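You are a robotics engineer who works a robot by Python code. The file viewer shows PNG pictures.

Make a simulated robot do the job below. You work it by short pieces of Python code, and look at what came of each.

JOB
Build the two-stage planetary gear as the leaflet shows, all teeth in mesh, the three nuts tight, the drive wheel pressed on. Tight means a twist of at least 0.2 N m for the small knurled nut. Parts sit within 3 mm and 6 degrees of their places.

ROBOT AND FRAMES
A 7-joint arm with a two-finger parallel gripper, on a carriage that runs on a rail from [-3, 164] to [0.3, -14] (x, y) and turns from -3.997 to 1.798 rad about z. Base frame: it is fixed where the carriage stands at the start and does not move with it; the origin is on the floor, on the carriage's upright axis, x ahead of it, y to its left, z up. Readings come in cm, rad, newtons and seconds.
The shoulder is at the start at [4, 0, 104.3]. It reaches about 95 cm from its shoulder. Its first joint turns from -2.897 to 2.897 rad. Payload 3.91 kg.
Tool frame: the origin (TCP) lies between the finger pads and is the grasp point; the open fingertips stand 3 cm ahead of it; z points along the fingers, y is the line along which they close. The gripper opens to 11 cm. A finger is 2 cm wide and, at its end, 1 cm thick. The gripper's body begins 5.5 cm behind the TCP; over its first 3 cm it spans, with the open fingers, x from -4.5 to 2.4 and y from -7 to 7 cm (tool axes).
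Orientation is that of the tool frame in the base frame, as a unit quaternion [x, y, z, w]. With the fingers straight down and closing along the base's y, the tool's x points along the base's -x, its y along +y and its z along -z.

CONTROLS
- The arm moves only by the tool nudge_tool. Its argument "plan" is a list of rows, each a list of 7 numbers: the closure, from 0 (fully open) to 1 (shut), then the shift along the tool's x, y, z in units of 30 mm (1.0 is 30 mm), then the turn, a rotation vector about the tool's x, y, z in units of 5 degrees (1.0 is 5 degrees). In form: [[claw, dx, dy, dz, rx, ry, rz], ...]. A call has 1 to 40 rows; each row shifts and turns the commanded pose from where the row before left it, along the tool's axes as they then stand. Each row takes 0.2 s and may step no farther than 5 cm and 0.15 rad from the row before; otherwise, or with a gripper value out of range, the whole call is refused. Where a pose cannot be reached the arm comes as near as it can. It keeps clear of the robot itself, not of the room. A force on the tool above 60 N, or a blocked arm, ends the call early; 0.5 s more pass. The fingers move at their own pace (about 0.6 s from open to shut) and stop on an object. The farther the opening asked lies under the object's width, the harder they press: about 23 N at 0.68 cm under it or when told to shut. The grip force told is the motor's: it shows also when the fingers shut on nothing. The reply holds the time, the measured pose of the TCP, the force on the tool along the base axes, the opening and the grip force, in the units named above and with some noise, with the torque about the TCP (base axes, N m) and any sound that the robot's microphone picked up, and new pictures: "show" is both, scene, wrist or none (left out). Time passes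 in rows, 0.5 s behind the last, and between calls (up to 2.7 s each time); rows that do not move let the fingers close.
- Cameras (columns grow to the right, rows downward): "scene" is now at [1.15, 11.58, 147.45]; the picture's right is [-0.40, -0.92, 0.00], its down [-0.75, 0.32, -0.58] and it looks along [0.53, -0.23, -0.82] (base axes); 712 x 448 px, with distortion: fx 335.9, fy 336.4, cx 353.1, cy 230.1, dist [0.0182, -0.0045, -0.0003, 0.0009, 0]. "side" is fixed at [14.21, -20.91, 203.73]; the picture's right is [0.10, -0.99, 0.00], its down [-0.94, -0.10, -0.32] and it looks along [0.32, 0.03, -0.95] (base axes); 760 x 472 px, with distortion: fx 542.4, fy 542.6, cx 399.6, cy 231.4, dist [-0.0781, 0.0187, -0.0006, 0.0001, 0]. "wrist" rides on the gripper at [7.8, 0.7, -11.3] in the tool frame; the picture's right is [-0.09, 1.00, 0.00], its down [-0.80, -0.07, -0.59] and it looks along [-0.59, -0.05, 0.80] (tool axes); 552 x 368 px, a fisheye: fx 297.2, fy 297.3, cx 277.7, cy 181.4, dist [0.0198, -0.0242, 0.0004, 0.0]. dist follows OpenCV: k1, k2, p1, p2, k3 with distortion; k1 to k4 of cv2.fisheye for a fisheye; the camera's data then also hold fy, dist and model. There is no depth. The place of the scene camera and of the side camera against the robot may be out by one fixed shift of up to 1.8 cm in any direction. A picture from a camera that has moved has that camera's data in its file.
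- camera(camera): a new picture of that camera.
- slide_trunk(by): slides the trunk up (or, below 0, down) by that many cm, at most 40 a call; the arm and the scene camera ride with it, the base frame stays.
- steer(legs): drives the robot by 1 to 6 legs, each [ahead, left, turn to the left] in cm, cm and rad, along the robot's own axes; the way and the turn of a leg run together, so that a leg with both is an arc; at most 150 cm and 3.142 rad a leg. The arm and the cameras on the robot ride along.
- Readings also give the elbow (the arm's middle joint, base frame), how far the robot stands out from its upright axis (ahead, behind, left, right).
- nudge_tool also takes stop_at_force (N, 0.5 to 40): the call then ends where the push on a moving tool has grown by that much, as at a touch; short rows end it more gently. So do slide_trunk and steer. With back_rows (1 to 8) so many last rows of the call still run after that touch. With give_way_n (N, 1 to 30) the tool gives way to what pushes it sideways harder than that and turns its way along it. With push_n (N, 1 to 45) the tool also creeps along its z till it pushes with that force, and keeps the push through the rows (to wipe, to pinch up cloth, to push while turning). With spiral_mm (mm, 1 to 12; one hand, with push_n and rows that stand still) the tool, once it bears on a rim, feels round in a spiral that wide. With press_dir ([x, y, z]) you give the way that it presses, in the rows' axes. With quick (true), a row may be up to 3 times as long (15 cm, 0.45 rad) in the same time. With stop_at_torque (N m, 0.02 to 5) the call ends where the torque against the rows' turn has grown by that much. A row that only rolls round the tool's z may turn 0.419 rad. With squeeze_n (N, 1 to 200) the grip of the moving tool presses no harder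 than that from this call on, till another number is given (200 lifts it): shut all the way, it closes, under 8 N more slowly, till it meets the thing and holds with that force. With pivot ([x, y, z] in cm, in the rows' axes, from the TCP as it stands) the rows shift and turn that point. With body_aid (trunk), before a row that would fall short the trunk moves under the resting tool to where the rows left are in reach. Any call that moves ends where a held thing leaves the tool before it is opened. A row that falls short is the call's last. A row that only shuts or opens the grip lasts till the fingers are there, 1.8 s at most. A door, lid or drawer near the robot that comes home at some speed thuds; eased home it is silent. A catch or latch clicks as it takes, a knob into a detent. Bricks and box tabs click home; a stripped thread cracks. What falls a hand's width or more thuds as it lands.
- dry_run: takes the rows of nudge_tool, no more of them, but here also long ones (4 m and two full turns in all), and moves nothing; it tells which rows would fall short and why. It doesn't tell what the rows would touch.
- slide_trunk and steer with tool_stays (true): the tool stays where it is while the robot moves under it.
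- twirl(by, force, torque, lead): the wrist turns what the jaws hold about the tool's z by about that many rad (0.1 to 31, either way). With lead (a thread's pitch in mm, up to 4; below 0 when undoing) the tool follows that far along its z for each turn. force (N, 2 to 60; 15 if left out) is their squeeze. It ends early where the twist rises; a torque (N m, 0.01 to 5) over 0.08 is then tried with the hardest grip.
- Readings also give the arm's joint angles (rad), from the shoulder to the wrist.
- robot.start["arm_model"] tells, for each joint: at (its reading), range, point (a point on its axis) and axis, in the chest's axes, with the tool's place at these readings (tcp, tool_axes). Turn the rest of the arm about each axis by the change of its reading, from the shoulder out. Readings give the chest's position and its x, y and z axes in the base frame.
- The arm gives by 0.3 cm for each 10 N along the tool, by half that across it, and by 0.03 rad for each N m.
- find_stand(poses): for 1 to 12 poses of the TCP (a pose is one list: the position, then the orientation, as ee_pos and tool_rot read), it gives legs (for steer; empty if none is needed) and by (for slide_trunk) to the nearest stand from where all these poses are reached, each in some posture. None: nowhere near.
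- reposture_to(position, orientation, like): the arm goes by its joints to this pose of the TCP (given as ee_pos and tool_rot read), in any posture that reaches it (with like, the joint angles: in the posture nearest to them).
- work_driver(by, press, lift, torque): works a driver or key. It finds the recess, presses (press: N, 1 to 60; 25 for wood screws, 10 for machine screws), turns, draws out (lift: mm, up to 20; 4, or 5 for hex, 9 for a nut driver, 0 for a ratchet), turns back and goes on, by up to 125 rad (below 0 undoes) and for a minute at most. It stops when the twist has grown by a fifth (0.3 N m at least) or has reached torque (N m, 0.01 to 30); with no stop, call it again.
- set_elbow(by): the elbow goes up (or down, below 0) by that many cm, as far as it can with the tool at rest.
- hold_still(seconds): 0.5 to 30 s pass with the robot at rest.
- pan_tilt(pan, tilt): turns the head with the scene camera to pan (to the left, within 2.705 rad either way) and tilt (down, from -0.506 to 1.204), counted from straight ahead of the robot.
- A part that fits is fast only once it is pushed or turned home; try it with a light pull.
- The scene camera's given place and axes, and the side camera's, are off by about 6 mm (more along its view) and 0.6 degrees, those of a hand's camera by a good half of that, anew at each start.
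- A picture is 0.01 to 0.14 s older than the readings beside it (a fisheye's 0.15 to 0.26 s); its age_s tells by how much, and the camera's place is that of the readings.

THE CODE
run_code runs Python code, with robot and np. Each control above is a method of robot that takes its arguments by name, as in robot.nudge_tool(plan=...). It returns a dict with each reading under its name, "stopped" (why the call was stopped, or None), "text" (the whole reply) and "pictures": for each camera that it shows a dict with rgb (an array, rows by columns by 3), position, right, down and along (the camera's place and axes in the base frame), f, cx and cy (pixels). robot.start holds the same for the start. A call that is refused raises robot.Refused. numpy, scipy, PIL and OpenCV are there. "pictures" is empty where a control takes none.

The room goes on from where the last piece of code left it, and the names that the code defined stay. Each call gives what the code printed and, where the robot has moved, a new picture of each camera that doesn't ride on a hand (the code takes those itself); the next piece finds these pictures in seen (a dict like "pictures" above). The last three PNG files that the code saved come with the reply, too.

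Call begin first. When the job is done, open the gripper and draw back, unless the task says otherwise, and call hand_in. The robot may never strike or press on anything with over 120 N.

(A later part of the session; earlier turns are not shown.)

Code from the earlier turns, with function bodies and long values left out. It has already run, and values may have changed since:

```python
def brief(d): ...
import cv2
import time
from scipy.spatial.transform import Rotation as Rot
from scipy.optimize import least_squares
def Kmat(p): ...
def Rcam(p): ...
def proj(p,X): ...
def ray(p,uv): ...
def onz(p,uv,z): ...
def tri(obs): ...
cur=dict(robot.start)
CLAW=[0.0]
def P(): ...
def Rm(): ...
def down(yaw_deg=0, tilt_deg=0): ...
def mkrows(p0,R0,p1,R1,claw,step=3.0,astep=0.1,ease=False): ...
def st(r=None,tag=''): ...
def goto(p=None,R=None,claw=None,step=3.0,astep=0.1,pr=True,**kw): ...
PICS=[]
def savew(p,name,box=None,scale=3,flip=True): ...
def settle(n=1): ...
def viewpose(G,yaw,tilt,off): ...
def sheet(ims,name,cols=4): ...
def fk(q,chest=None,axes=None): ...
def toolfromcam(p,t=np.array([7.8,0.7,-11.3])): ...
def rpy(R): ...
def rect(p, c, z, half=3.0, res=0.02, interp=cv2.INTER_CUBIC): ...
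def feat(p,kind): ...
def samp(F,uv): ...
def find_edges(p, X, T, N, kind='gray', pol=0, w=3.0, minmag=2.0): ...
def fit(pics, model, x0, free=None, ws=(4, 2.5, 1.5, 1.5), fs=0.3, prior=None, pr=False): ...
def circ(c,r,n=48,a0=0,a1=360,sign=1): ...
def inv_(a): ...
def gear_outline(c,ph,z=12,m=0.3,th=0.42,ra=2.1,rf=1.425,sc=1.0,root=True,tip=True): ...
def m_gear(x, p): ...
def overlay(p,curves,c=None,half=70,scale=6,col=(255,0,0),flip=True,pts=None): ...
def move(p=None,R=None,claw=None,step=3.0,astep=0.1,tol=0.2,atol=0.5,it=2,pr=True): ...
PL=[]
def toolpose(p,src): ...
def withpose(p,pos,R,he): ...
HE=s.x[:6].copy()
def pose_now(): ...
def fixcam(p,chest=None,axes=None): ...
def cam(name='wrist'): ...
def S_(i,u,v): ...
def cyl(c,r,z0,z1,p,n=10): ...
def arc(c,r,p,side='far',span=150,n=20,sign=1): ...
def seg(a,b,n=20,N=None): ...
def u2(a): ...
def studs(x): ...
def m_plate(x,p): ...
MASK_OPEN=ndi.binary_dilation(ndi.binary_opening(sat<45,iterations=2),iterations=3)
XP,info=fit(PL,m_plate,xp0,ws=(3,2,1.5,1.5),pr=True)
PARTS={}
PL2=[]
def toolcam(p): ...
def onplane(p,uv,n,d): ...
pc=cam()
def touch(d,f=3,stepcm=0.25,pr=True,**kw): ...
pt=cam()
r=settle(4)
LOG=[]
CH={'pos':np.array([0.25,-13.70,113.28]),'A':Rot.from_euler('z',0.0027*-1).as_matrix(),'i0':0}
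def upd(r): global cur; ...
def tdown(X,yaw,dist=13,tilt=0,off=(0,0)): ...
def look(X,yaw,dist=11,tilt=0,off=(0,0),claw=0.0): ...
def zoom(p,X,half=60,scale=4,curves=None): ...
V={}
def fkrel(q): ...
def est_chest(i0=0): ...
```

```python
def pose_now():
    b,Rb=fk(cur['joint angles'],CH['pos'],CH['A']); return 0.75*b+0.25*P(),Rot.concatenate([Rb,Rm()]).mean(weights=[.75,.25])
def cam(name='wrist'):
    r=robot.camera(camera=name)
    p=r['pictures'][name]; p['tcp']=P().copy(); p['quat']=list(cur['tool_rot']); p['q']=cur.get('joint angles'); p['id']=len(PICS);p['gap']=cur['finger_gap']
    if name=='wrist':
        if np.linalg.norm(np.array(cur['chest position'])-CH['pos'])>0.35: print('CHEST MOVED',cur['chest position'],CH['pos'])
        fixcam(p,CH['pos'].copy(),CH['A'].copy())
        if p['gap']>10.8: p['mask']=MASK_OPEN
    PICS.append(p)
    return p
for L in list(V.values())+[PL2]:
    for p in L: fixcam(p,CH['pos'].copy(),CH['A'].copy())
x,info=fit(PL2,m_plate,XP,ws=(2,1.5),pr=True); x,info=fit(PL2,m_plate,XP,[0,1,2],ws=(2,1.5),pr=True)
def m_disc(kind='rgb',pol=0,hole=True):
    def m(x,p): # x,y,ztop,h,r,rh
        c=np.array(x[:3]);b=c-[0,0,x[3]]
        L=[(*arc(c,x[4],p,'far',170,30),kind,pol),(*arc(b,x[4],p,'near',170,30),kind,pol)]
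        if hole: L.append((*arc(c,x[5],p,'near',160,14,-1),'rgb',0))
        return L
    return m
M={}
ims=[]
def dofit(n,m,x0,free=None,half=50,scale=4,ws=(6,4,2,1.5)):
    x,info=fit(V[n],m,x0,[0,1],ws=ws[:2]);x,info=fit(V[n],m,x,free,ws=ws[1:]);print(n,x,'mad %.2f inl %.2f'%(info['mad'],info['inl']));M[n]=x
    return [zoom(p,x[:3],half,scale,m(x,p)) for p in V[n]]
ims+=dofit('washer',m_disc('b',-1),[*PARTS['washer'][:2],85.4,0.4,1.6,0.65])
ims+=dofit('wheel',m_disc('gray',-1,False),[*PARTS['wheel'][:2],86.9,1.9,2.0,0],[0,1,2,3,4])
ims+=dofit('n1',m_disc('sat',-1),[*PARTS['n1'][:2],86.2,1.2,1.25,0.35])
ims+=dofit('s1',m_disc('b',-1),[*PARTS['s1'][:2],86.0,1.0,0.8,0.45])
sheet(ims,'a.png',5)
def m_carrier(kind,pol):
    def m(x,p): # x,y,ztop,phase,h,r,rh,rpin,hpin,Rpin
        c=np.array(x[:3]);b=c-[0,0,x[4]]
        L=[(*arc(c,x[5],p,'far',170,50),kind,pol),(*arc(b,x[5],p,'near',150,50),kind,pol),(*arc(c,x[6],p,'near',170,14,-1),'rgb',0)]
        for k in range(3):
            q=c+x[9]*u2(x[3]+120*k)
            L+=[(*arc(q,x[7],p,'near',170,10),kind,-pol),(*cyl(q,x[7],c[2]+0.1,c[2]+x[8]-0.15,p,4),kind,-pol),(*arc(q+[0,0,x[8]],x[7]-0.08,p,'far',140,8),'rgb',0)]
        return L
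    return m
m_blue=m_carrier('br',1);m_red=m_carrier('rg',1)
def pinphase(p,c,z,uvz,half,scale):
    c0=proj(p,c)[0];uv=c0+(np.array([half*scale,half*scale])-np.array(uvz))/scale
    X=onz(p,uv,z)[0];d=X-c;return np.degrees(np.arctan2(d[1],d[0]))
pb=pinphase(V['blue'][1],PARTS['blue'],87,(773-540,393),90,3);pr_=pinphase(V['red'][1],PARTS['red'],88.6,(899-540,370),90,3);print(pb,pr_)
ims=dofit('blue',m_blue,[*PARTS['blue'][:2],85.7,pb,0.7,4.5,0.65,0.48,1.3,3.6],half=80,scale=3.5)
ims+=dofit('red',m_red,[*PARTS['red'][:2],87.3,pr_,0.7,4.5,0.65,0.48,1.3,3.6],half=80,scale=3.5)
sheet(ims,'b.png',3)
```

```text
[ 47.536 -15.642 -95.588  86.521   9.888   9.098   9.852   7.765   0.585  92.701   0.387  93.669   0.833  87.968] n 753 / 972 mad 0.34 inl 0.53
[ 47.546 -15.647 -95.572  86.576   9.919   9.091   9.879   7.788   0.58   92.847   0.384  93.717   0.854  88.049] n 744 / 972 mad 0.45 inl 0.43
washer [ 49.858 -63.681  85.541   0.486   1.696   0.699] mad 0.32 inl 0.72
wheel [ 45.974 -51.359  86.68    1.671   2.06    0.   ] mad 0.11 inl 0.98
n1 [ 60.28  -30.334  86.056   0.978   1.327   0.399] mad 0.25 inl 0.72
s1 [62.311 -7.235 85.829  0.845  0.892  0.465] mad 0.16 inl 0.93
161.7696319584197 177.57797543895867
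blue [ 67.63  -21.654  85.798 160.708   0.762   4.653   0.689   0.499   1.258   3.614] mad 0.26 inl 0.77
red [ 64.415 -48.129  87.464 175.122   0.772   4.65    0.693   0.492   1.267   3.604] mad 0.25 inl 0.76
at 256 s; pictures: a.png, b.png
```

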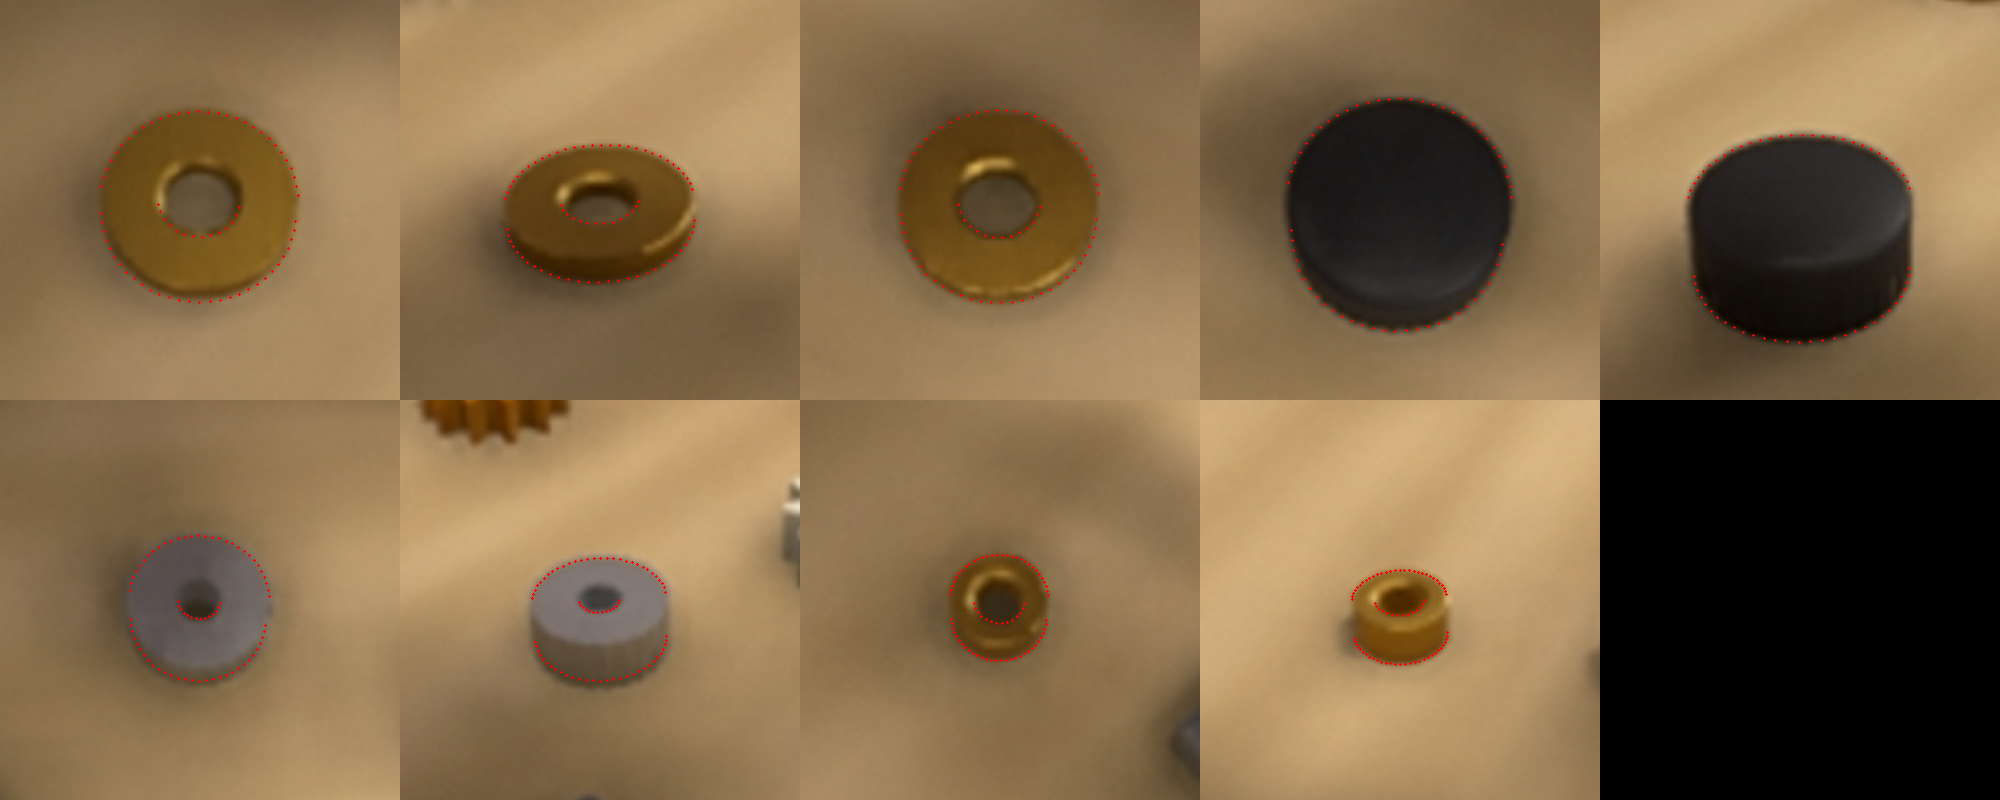

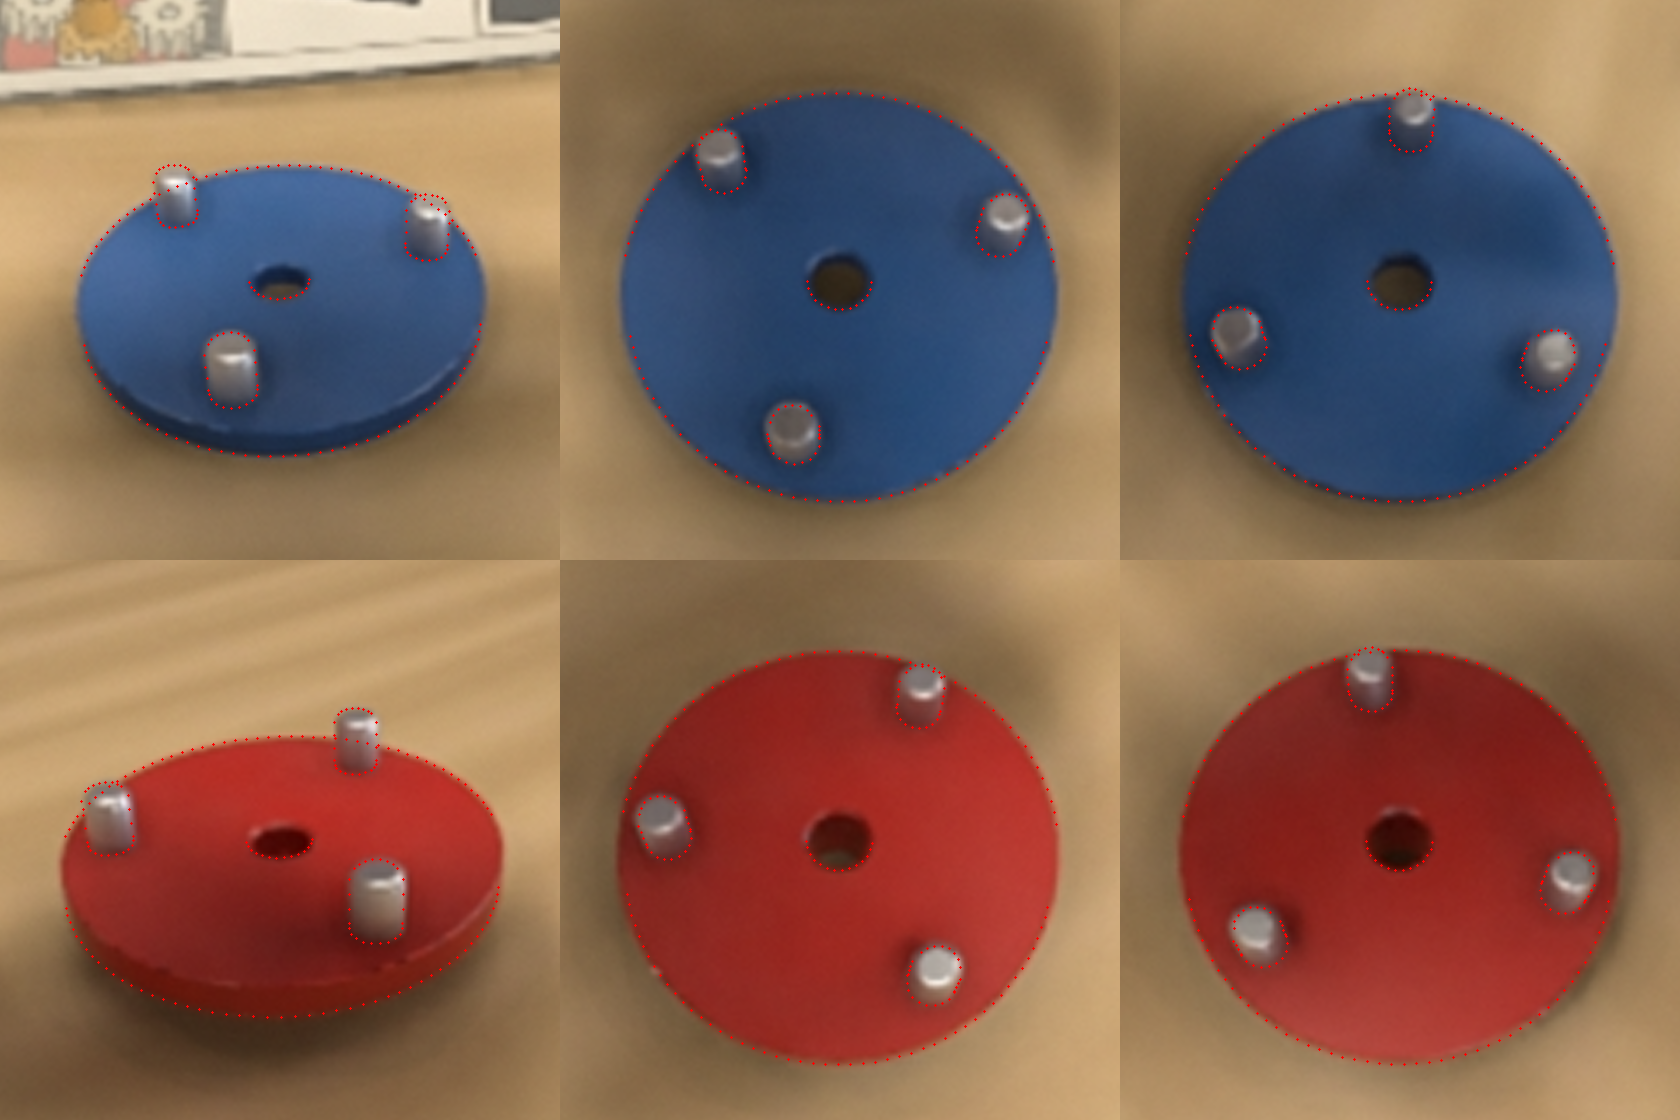

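```python
def shifted(p,d):
    # the camera moved by d[:3] (cm) and turned by d[3:6] (deg, base axes) about the TCP
    q=dict(p);Rd=Rot.from_rotvec(np.radians(d[3:6]));c=p['tp']
    q['position']=c+Rd.apply(np.array(p['position'])-c)+d[:3]
    for k in ('right','down','along'): q[k]=Rd.apply(p[k])
    q['tp']=c+d[:3];q['tR']=Rd*p['tR'];return q
def warm(p):
    for k in ('gray','b','r','g','rb','br','rg','sat'): feat(p,k)
def bundle(pics,model,x0,free,ws=(3,2,1.5),sp=0.04,sr=0.05,fs=0.3,wprior=1.0):
    x=np.array(x0,float);D=np.zeros((len(pics),6));nf=len(free)
    for p in pics: warm(p)
    for w in ws:
        obs=[]
        for p,d in zip(pics,D):
            q=shifted(p,d);obs.append([find_edges(q,X,T,N,kind,pol,w) for (X,T,N,kind,pol) in model(x,q)])
        def res(v):
            xx=x.copy();xx[free]=v[:nf];DD=v[nf:].reshape(-1,6);out=[]
            for p,d,ob in zip(pics,DD,obs):
                q=shifted(p,d);ms=model(xx,q)
                X=np.vstack([m[0] for m in ms]);e=np.vstack([o[0] for o in ob]);n=np.vstack([o[1] for o in ob]);ok=np.concatenate([o[2] for o in ob])
                r=(((proj(q,X)-e)*n).sum(1))[ok];f=max(fs,w/4)
                out.append(np.sign(r)*f*np.sqrt(np.log1p((r/f)**2)))
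                out.append(wprior*np.r_[d[:3]/sp,d[3:]/sr])
            return np.concatenate(out)
        s=least_squares(res,np.r_[x[free],D.ravel()],max_nfev=15)
        x[free]=s.x[:nf];D=s.x[nf:].reshape(-1,6)
    return x,D,dict(mad=np.median(np.abs(s.fun)),n=len(s.fun))
t0=time.time()
XP2,D,info=bundle(PL+PL2,m_plate,XP,list(range(14)),ws=(2,1.5),wprior=0.7);print(XP2,info,time.time()-t0);print(D)
XP=XP2
def hullmask(p,pts,m=None,dil=3):
    m=np.zeros(p['rgb'].shape[:2],np.uint8) if m is None else m
    h=cv2.convexHull(proj(p,pts).astype(np.float32)).round().astype(np.int32)
    cv2.fillConvexPoly(m,h,1)
    if dil: cv2.polylines(m,[h],True,1,2*dil+1)
    return m
BODY=MASK_OPEN.copy();BODY[:210]=False
for u in range(552):
    if u<165 or u>400: BODY[210:,u]=True
def fingermask(p):
    q=toolcam(p);m=BODY.astype(np.uint8);g=p['gap']/2
    for sg in (-1,1):
        for z0,z1,t,wx in ((0,3.0,1.05,1.05),(-5.5,0,1.35,1.25)):
            pts=np.array([[x,sg*y,z] for x in (-wx,wx) for y in (g,g+t) for z in np.linspace(z0,z1,4)])
            hullmask(q,pts,m,2)
    return m
def cylpts(c,r,z0,z1): return np.vstack([circ([c[0],c[1],z],r,24)[0] for z in (z0,z1)])
def refine(p,model=None,x=None,ws=(3,2,1.5),pr=False):
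    model=model or m_plate;x=XP if x is None else x
    _,D,info=bundle([p],model,x,[],ws=ws,wprior=0.7)
    if pr: print('refine',D[0],info)
    q=shifted(p,D[0]);q['d']=D[0];return q
move([47.5,-15.6,98],down(0))
base=None;cmd=np.zeros(3)
for d in [(0,0,0)]+[(0.04,0,0)]*7+[(0,0.04,0)]*7+[(0,0,-0.04)]*5+[(-0.28,-0.28,0.2)]:
    dt=Rm().inv().apply(d)/3;cmd+=d
    r=upd(robot.nudge_tool(plan=[[0,*map(float,dt),0,0,0]])); r=settle(); p=cam();q=refine(p,ws=(2,1.5))
    if base is None: base=q['tp']
    print(cmd,'vision',q['tp']-base,'err',q['tp']-base-cmd,'fused-vision',pose_now()[0]-q['tp'])
print(time.time()-t0)
```

```text
[ 47.536 -15.648 -95.506  86.576   9.903   9.082   9.873   7.781   0.579  92.805   0.386  93.7     0.85   88.037] {'mad': np.float64(0.17856368800805833), 'n': 2102} 14.11562967300415
[[ 0.029 -0.004 -0.048 -0.007 -0.026  0.019]
 [ 0.011 -0.009 -0.022  0.003 -0.054 -0.009]
 [ 0.006 -0.003  0.009 -0.004 -0.035 -0.002]
 [-0.004  0.013 -0.026  0.027  0.013  0.015]
 [-0.009  0.001 -0.011  0.003  0.007 -0.01 ]
 [-0.001  0.028  0.048  0.008 -0.03  -0.013]
 [ 0.017 -0.04   0.053 -0.013 -0.034 -0.004]
 [-0.05   0.014 -0.004  0.018  0.013  0.005]]
 t 259.0 p [47.51, -15.79, 97.99] rpy [-0.11  0.11 -0.  ] F [0.4, 0.0, 0.0] M [0.0, 0.04, 0.02] gap 10.98 gf 0.0 stop None
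[0. 0. 0.] vision [0. 0. 0.] err [0. 0. 0.] fused-vision [-0.006 -0.018  0.057]
[0.04 0.   0.  ] vision [ 0.002  0.004 -0.003] err [-0.038  0.004 -0.003] fused-vision [-0.007 -0.021  0.06 ]
[0.08 0.   0.  ] vision [ 0.102 -0.037  0.003] err [ 0.022 -0.037  0.003] fused-vision [-0.065  0.047  0.02 ]
[0.12 0.   0.  ] vision [ 0.046 -0.13  -0.01 ] err [-0.074 -0.13  -0.01 ] fused-vision [-0.015  0.005  0.03 ]
[0.16 0.   0.  ] vision [ 0.052 -0.122 -0.005] err [-0.108 -0.122 -0.005] fused-vision [-0.018  0.064  0.026]
[0.2 0.  0. ] vision [ 0.155 -0.166  0.002] err [-0.045 -0.166  0.002] fused-vision [0.011 0.043 0.02 ]
[0.24 0.   0.  ] vision [ 0.192 -0.06  -0.111] err [-0.048 -0.06  -0.111] fused-vision [-0.019 -0.01   0.016]
[0.28 0.   0.  ] vision [ 0.248 -0.207 -0.101] err [-0.032 -0.207 -0.101] fused-vision [-0.064  0.02   0.023]
[0.28 0.04 0.  ] vision [ 0.292 -0.101 -0.108] err [ 0.012 -0.141 -0.108] fused-vision [-0.035  0.016 -0.012]
[0.28 0.08 0.  ] vision [ 0.288 -0.104 -0.001] err [ 0.008 -0.184 -0.001] fused-vision [-0.029  0.048  0.023]
[0.28 0.12 0.  ] vision [ 0.335  0.005 -0.003] err [ 0.055 -0.115 -0.003] fused-vision [-0.022  0.026  0.019]
[0.28 0.16 0.  ] vision [ 0.328 -0.004 -0.007] err [ 0.048 -0.164 -0.007] fused-vision [-0.018  0.033  0.02 ]
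[0.28 0.2  0.  ] vision [ 0.231  0.03  -0.011] err [-0.049 -0.17  -0.011] fused-vision [-0.067 -0.036 -0.015]
[0.28 0.24 0.  ] vision [ 0.244  0.029 -0.005] err [-0.036 -0.211 -0.005] fused-vision [-0.078 -0.038 -0.018]
[0.28 0.28 0.  ] vision [ 0.245  0.028 -0.005] err [-0.035 -0.252 -0.005] fused-vision [-0.079 -0.037 -0.021]
[ 0.28  0.28 -0.04] vision [ 0.256  0.085 -0.064] err [-0.024 -0.195 -0.024] fused-vision [-0.053 -0.01  -0.004]
[ 0.28  0.28 -0.08] vision [ 0.253  0.079 -0.069] err [-0.027 -0.201  0.011] fused-vision [-0.05  -0.004  0.001]
[ 0.28  0.28 -0.12] vision [ 0.246  0.082 -0.165] err [-0.034 -0.198 -0.045] fused-vision [-0.033 -0.031  0.017]
[ 0.28  0.28 -0.16] vision [ 0.241  0.079 -0.266] err [-0.039 -0.201 -0.106] fused-vision [-0.065  0.083  0.013]
[ 0.28  0.28 -0.2 ] vision [ 0.195 -0.017 -0.263] err [-0.085 -0.297 -0.063] fused-vision [-0.028 -0.017  0.009]
[0. 0. 0.] vision [-0.031 -0.266 -0.075] err [-0.031 -0.266 -0.075] fused-vision [-0.043  0.028 -0.002]
57.990498304367065
at 274 s; pictures: scene, side
```

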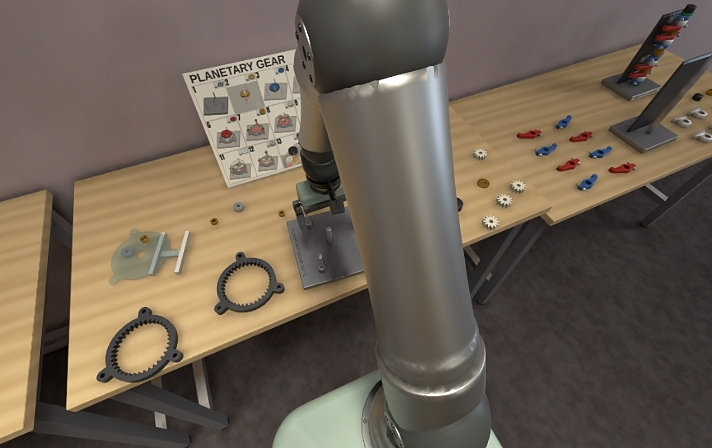

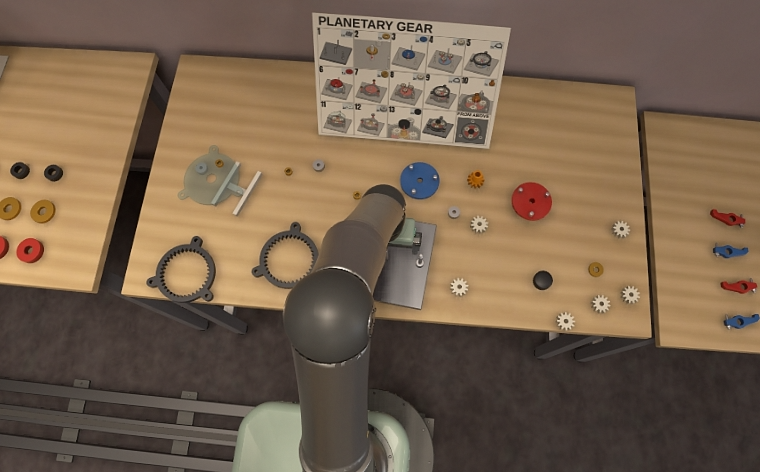

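```python
def gapclaw(g): return float(np.clip(1-g/11.0,0,1))
def jaw(claw,n=1,**kw):
    CLAW[0]=claw; r=upd(robot.nudge_tool(plan=[[claw,0,0,0,0,0,0]]*n,**kw)); return r
def step(d=(0,0,0),rv=(0,0,0),n=1,**kw):
    # d, rv (deg) in base axes
    Ri=pose_now()[1].inv();dt=Ri.apply(d)/3/n;rt=Ri.apply(rv)/5/n
    return upd(robot.nudge_tool(plan=[[CLAW[0],*map(float,dt),*map(float,rt)]]*n,**kw))
def fine(p,R,tol=0.06,atol=0.25,it=6,ztol=None,pr=True,meas=None):
    p=np.array(p,float)
    for i in range(it+1):
        a,Ra=pose_now() if meas is None else meas()
        e=p-a;er=np.degrees((R*Ra.inv()).as_rotvec())
        if (np.linalg.norm(e[:2])<tol and abs(e[2])<(ztol or 1.5*tol) and np.abs(er).max()<atol) or i==it: break
        if np.linalg.norm(e)>1.5: print('too far',e);break
        g=1.0 if np.linalg.norm(e)>0.25 else 0.6
        r=step(e*g,er*0.8 if np.abs(er).max()>0.12 else (0,0,0))
        if r['stopped']: st(r);break
        settle()
    if pr: print('fine',i,'err',e,er,'F',cur['ft_force'])
    return e,er
def handcam(p): 
    q=withpose(p,np.zeros(3),down(0),HE);q['tp']=np.zeros(3);q['tR']=down(0);return q
def tilted(model,n):
    def m(x,p):
        Rt=Rot.from_rotvec(np.radians([x[n],x[n+1],0]));c=np.array(x[:3])
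        return [(Rt.apply(X-c)+c,Rt.apply(T),Rt.apply(N),k,pol) for X,T,N,k,pol in model(x[:n],p)]
    return m
def camm():
    p=cam();p['mask']=fingermask(p).astype(bool);return p
def close(soft=7):
    jaw(1.0,1,squeeze_n=soft);settle(2);r=jaw(1.0,3,squeeze_n=200);st(r,'closed');return r
m_washer=m_disc('b',-1)
X=M['washer'].copy()
move([50,-50,100],down(-30),pr=False)
move([X[0],X[1],90.5],down(-45),claw=gapclaw(5.0))
p=camm();X,info=fit(p,m_washer,X,[0,1],pr=True)
move([X[0],X[1],88.6],down(-45),pr=False);fine([X[0],X[1],88.5],down(-45))
r=touch([0,0,-0.42],3,0.1)
p=camm();X2,info=fit(p,m_washer,X,[0,1],pr=True);print(pose_now()[0])
sheet([zoom(p,X2[:3],90,4,m_washer(X2,p)),cv2.resize(p['mask'].astype(np.uint8)[...,None]*80+p['rgb']//2,(720,720))],'a.png',2)
```

```text
t 280.7 p [49.91, -63.75, 90.51] rpy [ -0.04   0.11 -45.03] F [0.2, 0.8, -0.8] M [-0.01, 0.03, -0.03] gap 5.02 gf 0.1 stop None
[ 49.855 -63.666  85.541   0.486   1.696   0.699] n 74 / 74 mad 0.11 inl 0.81
fine 6 err [-0.105  0.015 -0.111] [ 0.037 -0.137 -0.048] F [0.3, 0.1, 0.5]
 t 288.0 p [49.92, -63.65, 88.14] rpy [ -0.04   0.11 -45.03] F [0.7, 0.6, -0.3] M [0.04, 0.0, -0.01] gap 5.02 gf 0.1 stop None
[ 49.843 -63.707  85.541   0.486   1.696   0.699] n 70 / 74 mad 0.27 inl 0.70
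[ 49.93  -63.709  88.197]
at 288 s; pictures: scene, side, a.png
```

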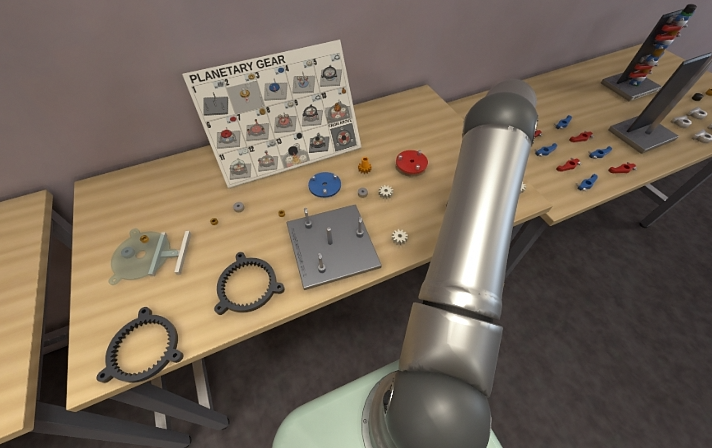

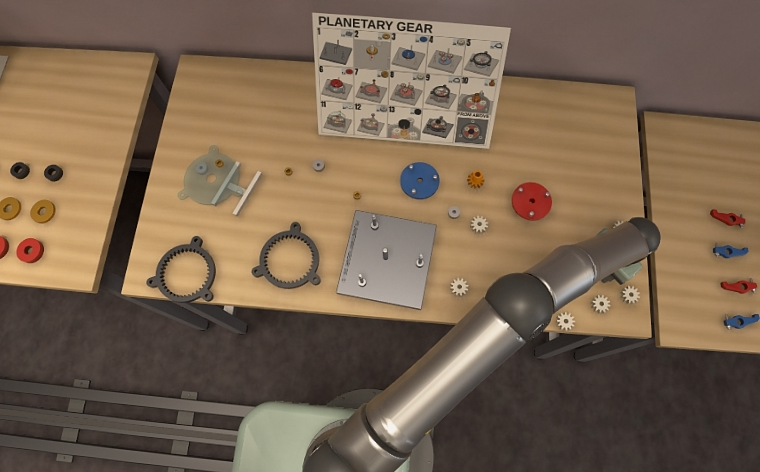

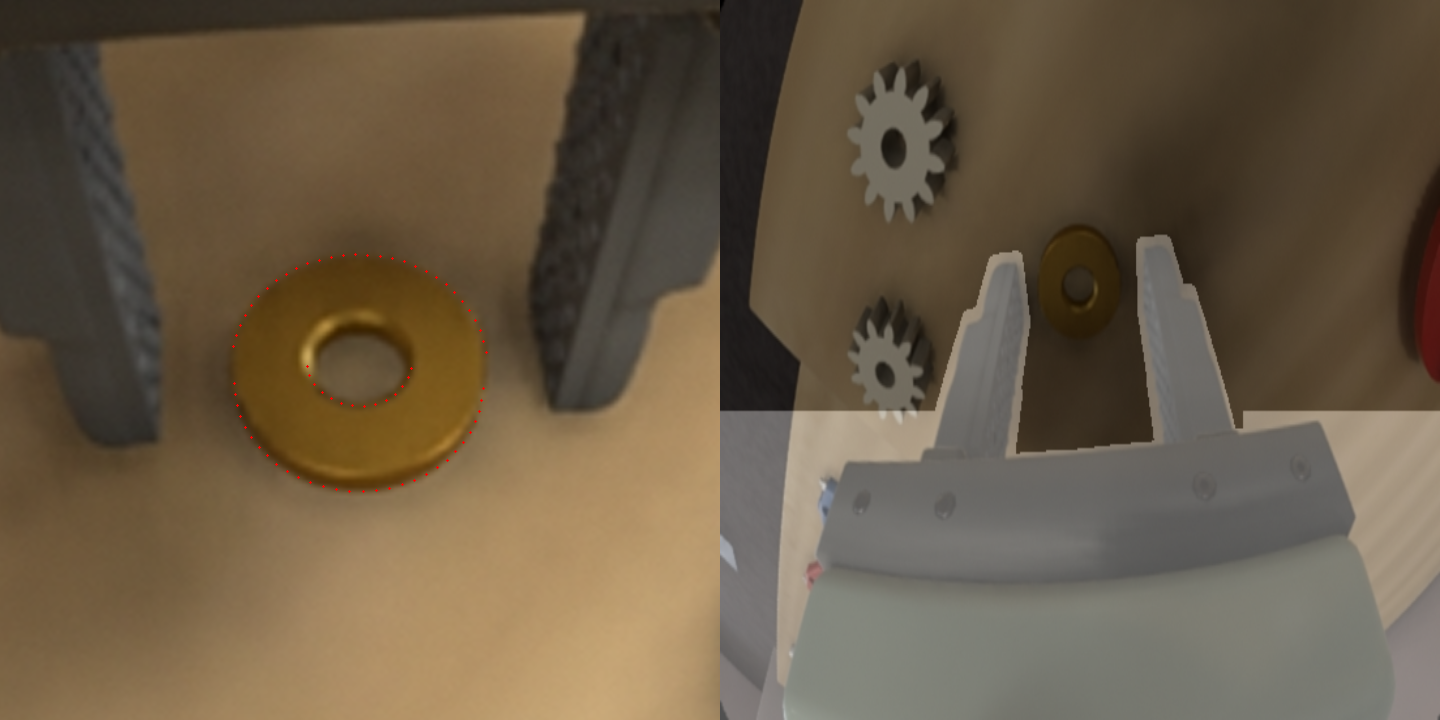

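```python
touch([0,0,-0.1],3,0.1);print(pose_now()[0])
close()
zp=pose_now()[0][2];print('pick z',zp)
move(P()+[0,0,6],pr=True)
p=camm();q=handcam(p)
h0=[0,0,M['washer'][2]-zp,*M['washer'][3:]]
h,info=fit(q,m_washer,h0,[0,1],pr=True)
h2,info=fit(q,m_washer,h,[0,1,2],pr=True)
h3,info=fit(q,tilted(m_washer,6),np.r_[h,0,0],[0,1,2,6,7],pr=True)
sheet([zoom(q,h[:3],70,5,m_washer(h,q))],'a.png',1)
```

```text
t 288.4 p [49.91, -63.65, 88.01] rpy [  0.06   0.15 -45.03] F [-0.7, -1.2, 0.9] M [0.03, -0.02, -0.02] gap 5.02 gf 0.1 stop None
[ 49.899 -63.684  88.064]
closed t 291.2 p [49.9, -63.61, 88.01] rpy [  0.     0.   -45.03] F [-0.5, 0.0, 2.7] M [0.02, 0.01, -0.01] gap 3.28 gf 22.9 stop None
pick z 88.06068614636693
 t 293.2 p [49.84, -63.63, 94.08] rpy [  0.     0.   -45.03] F [0.2, 0.5, -1.3] M [0.02, 0.02, 0.0] gap 3.28 gf 22.3 stop None
[-0.017  0.018 -2.52   0.486  1.696  0.699] n 52 / 74 mad 0.13 inl 0.53
[-0.02   0.019 -2.515  0.486  1.696  0.699] n 52 / 74 mad 0.13 inl 0.53
[-0.12   0.04  -2.292  0.486  1.696  0.699 -0.87   3.334] n 52 / 74 mad 0.20 inl 0.62
at 293 s; pictures: scene, side, a.png
```

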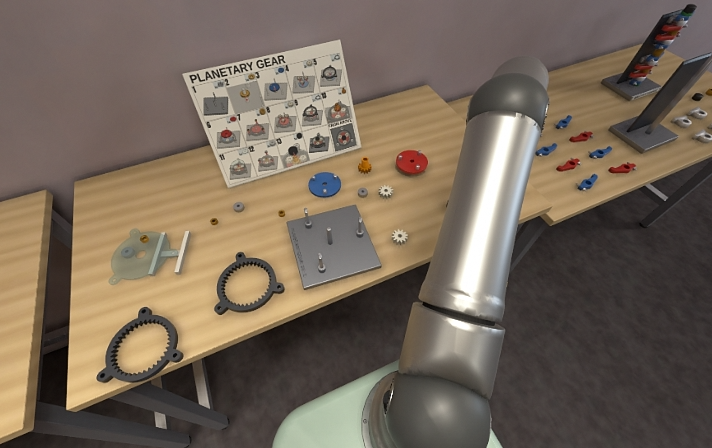

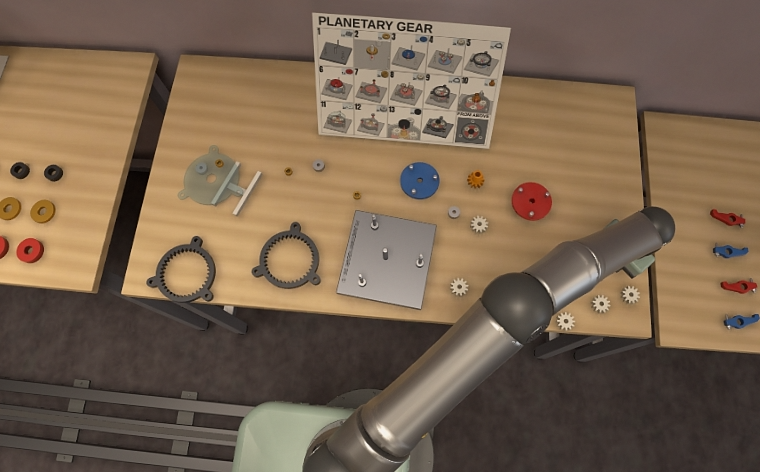

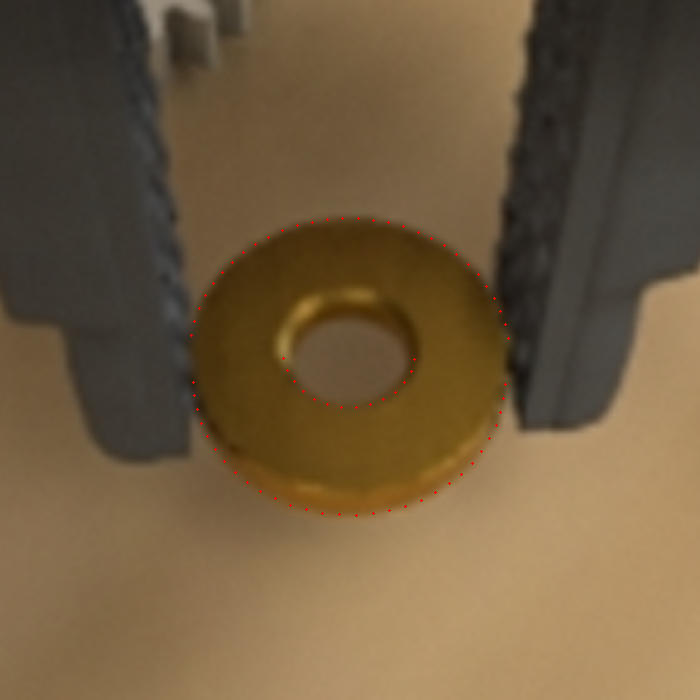

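```python
C=np.array([XP[0],XP[1],0.]);STUD=studs(XP)
HELD={'pts':None}
def camh():
    p=cam();m=fingermask(p)
    p['fmask']=m.astype(bool)
    if HELD['pts'] is not None:
        q=handcam(p)
        for pts in HELD['pts']: hullmask(q,pts,m,2)
    p['mask']=m.astype(bool);return p
def hand2world(h,pos,R): return pos+(R*down(0).inv()).apply(h)
LAST={}
def vis(model=None,x=None):
    p=camh();q=refine(p,model,x,ws=(3,1.5));LAST['p']=p;LAST['q']=q;return q['tp'],q['tR']
def align(target,hb,R,tol=0.04,it=10,atol=0.25,ztol=0.12,meas=vis,pr=True):
    # bring the in-hand point hb to target
    for i in range(it+1):
        pos,Ra=meas();e=np.array(target)-hand2world(hb,pos,Ra);er=np.degrees((R*Ra.inv()).as_rotvec())
        if pr: print(' al',i,e,er,cur['ft_force'])
        if (np.linalg.norm(e[:2])<tol and abs(e[2])<ztol and np.abs(er).max()<atol) or i==it: break
        if np.linalg.norm(e)>1.5: print('too far');break
        g=1.0 if np.linalg.norm(e)>0.25 else 0.6
        rv=er*0.8 if np.abs(er).max()>0.15 else np.zeros(3)
        arm=(Ra*down(0).inv()).apply(hb)
        r=step(e*g-np.cross(np.radians(rv),arm),rv)
        if r['stopped']: st(r);break
        settle()
    return e,er
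HELD['pts']=[cylpts(h,1.75,h[2],h[2]-0.5)]
hb=np.array([h[0],h[1],h[2]-0.49])
move([50,-55,100],down(-35),pr=False)
move([C[0],C[1],100],down(0),pr=False)
move([C[0],C[1],96.4],down(0))
e,er=align(C+[0,0,XP[9]+0.3],hb,down(0))
q=LAST['q'];sheet([zoom(q,C+[0,0,91],130,4,m_plate(XP,q))],'a.png',1)
```

```text
t 302.8 p [47.58, -15.66, 96.49] rpy [-0.23  0.    0.11] F [0.2, 0.7, -0.4] M [0.01, 0.03, 0.0] gap 3.28 gf 22.0 stop None
 al 0 [-0.037 -0.07  -0.417] [ 0.203  0.021 -0.095] [0.2, 0.7, -0.4]
 al 1 [-0.02   0.007 -0.096] [-0.292  0.144 -0.106] [0.3, -0.7, 0.0]
 al 2 [-0.019  0.014  0.018] [ 0.194 -0.026 -0.127] [-0.2, -0.2, -1.2]
at 304 s; pictures: scene, side, a.png
```

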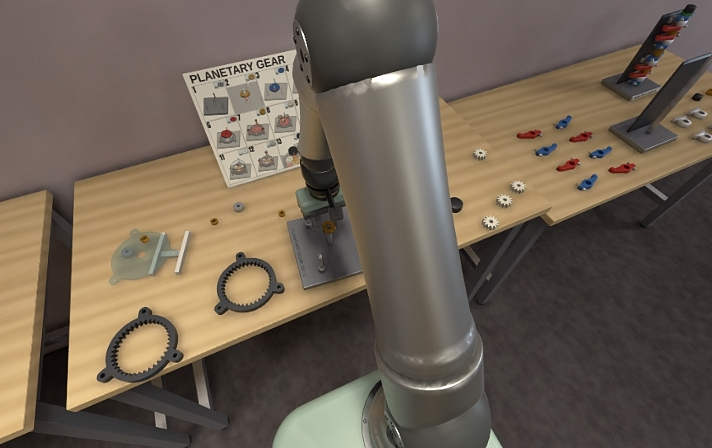

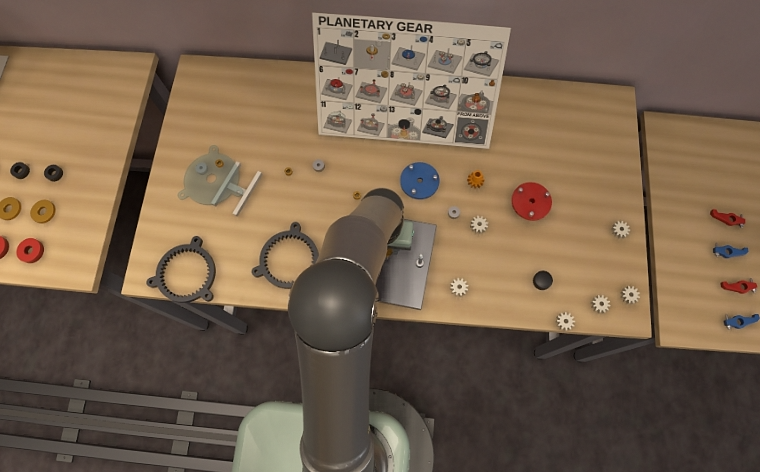

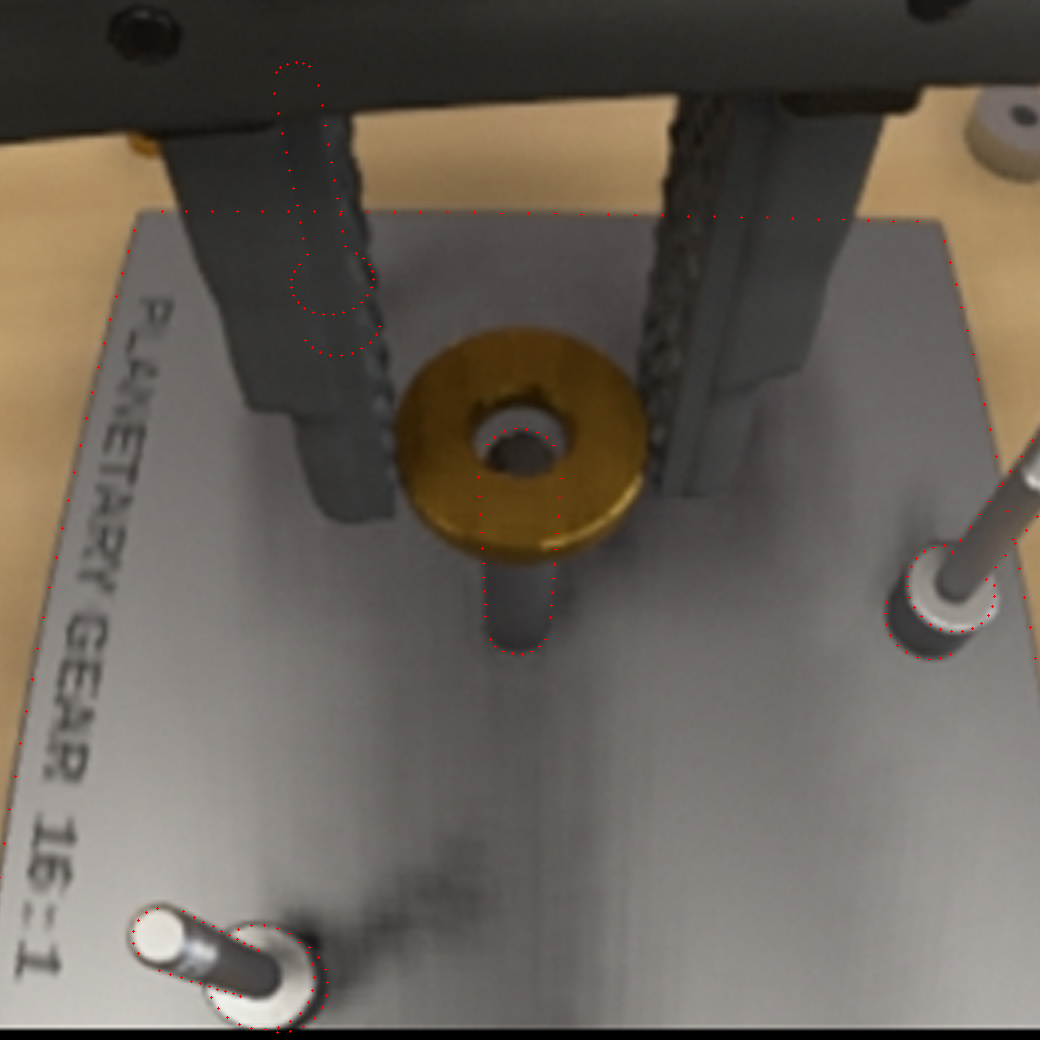

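```python
def touch(d,f=3,stepcm=0.25,pr=True,**kw):
    d=np.array(d,float);n=min(40,int(np.ceil(np.linalg.norm(d)/stepcm)));dt=pose_now()[1].inv().apply(d/n)/3
    r=upd(robot.nudge_tool(plan=[[CLAW[0],*map(float,dt),0,0,0]]*n,stop_at_force=f,**kw))
    if pr: print('touch',np.round(pose_now()[0],2),'F',r['ft_force'],'M',r['moment'],'gap',r['finger_gap'],'|',(r['stopped'] or '')[:60],'|',[l for l in r['text'].split('\n') if 'sound' in l or 'heard' in l])
    return r
r=touch([0,0,-1.2],4,0.1)
if not r['stopped']:
    r=settle(3);print(r['mean force'])
    pos,Ra=vis();print(hand2world(hb,pos,Ra)-C)
    r=touch([0,0,-5.6],5,0.2)
r=settle(3);print(r['mean force'])
pos,Ra=vis();print(hand2world(hb,pos,Ra)-C)
q=LAST['q'];sheet([zoom(q,C+[0,0,87],130,4)],'a.png',1)
```

```text
touch [ 47.53 -15.56  94.96] F [0.3, -0.3, -0.5] M [0.01, 0.0, 0.02] gap 3.28 |  | []
[0.25, -0.12, -0.28]
[ 0.01   0.031 91.969]
touch [ 47.52 -15.67  89.66] F [0.8, -0.9, -0.7] M [-0.01, 0.03, -0.03] gap 3.28 | stopped in row 28: the force on the tool changed by as much  | []
[1.91, -0.78, 0.37]
[-0.002 -0.003 86.646]
at 315 s; pictures: scene, side, a.png
```

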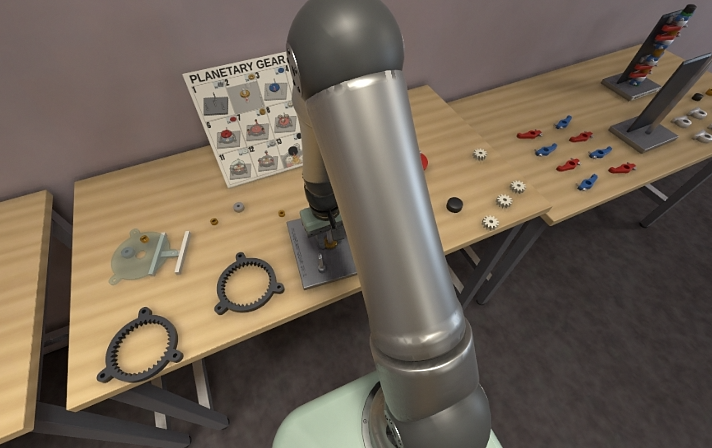

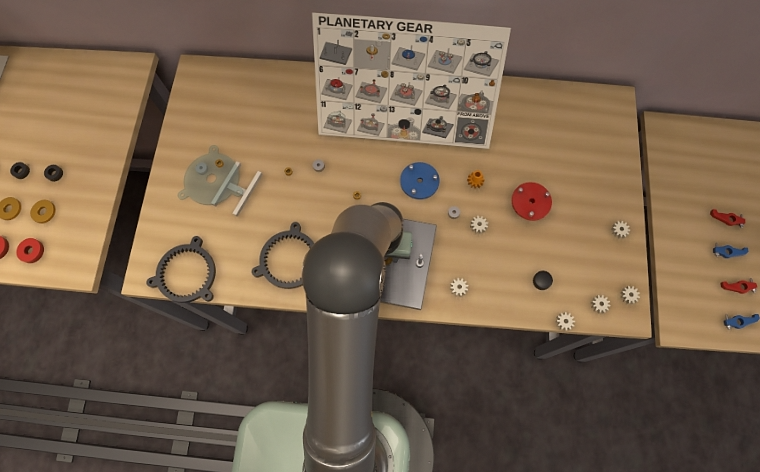

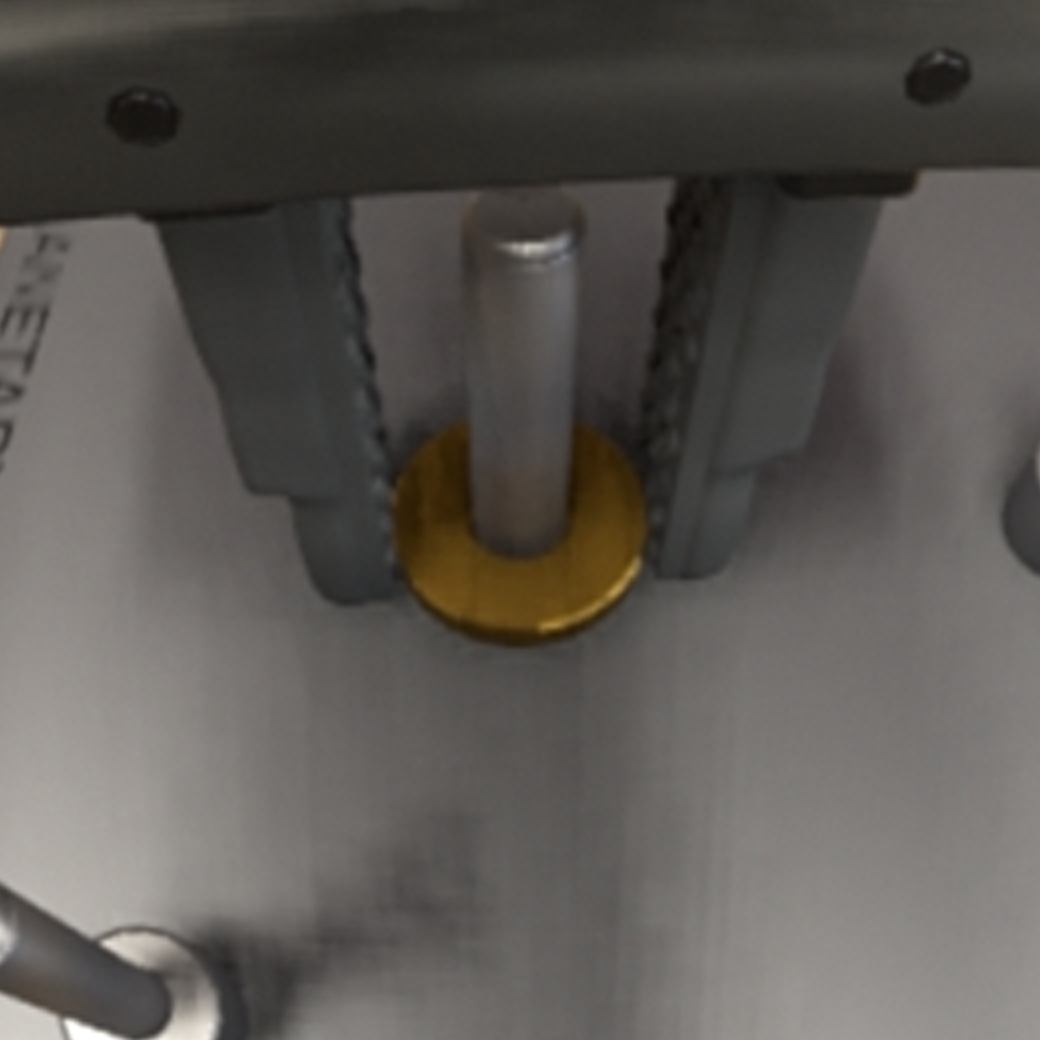

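```python
def release(extra=1.0):
    g=min(11,cur['finger_gap']+extra);r=jaw(gapclaw(g),2);HELD['pts']=None;st(r,'released')
def up(z,stepcm=1.5):
    a=pose_now()[0];d=z-a[2];r=step([0,0,d],n=int(max(1,np.ceil(abs(d)/stepcm))));
    if r['stopped']: st(r)
    return r
release();up(99)
p=camh();q=refine(p);x,info=fit(q,m_washer,[C[0],C[1],87.06,*M['washer'][3:]],[0,1],pr=True)
im1=zoom(q,x[:3],70,4,m_washer(x,q))
X=M['blue'].copy();yaw=-19.3
move([X[0],X[1],99],down(yaw),claw=0,pr=False)
move([X[0],X[1],92],down(yaw))
p=camh();X,info=fit(p,m_blue,X,[0,1,3],pr=True)
move([X[0],X[1],88.7],down(yaw),pr=False,step=1.0);fine([X[0],X[1],88.55],down(yaw),0.08,it=4)
touch([0,0,88.1-pose_now()[0][2]],3,0.1)
p=camh();X2,info=fit(p,m_blue,X,[0,1,3],pr=True)
sheet([im1,zoom(p,X2[:3],140,2,m_blue(X2,p))],'a.png',2)
```

```text
released t 315.5 p [47.47, -15.61, 89.63] rpy [-0.23 -0.11  0.11] F [-0.4, 0.0, 0.6] M [0.01, 0.02, 0.02] gap 4.31 gf 0.1 stop None
[ 47.555 -15.633  87.06    0.486   1.696   0.699] n 71 / 74 mad 0.28 inl 0.73
 t 324.4 p [67.46, -21.7, 92.22] rpy [ -0.07  -0.25 -19.45] F [0.8, 0.4, 0.1] M [0.0, -0.05, -0.01] gap 11.01 gf 0.1 stop None
[ 67.64  -21.637  85.798 160.865   0.762   4.653   0.689   0.499   1.258   3.614] n 185 / 192 mad 0.26 inl 0.73
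fine 2 err [ 0.025 -0.003 -0.017] [0.028 0.106 0.199] F [0.5, -0.1, -0.4]
touch [ 67.75 -21.67  88.11] F [-0.1, -0.7, 0.1] M [-0.01, 0.01, -0.03] gap 11.01 |  | []
[ 67.673 -21.742  85.798 160.788   0.762   4.653   0.689   0.499   1.258   3.614] n 170 / 192 mad 0.47 inl 0.47
at 329 s; pictures: scene, side, a.png
```

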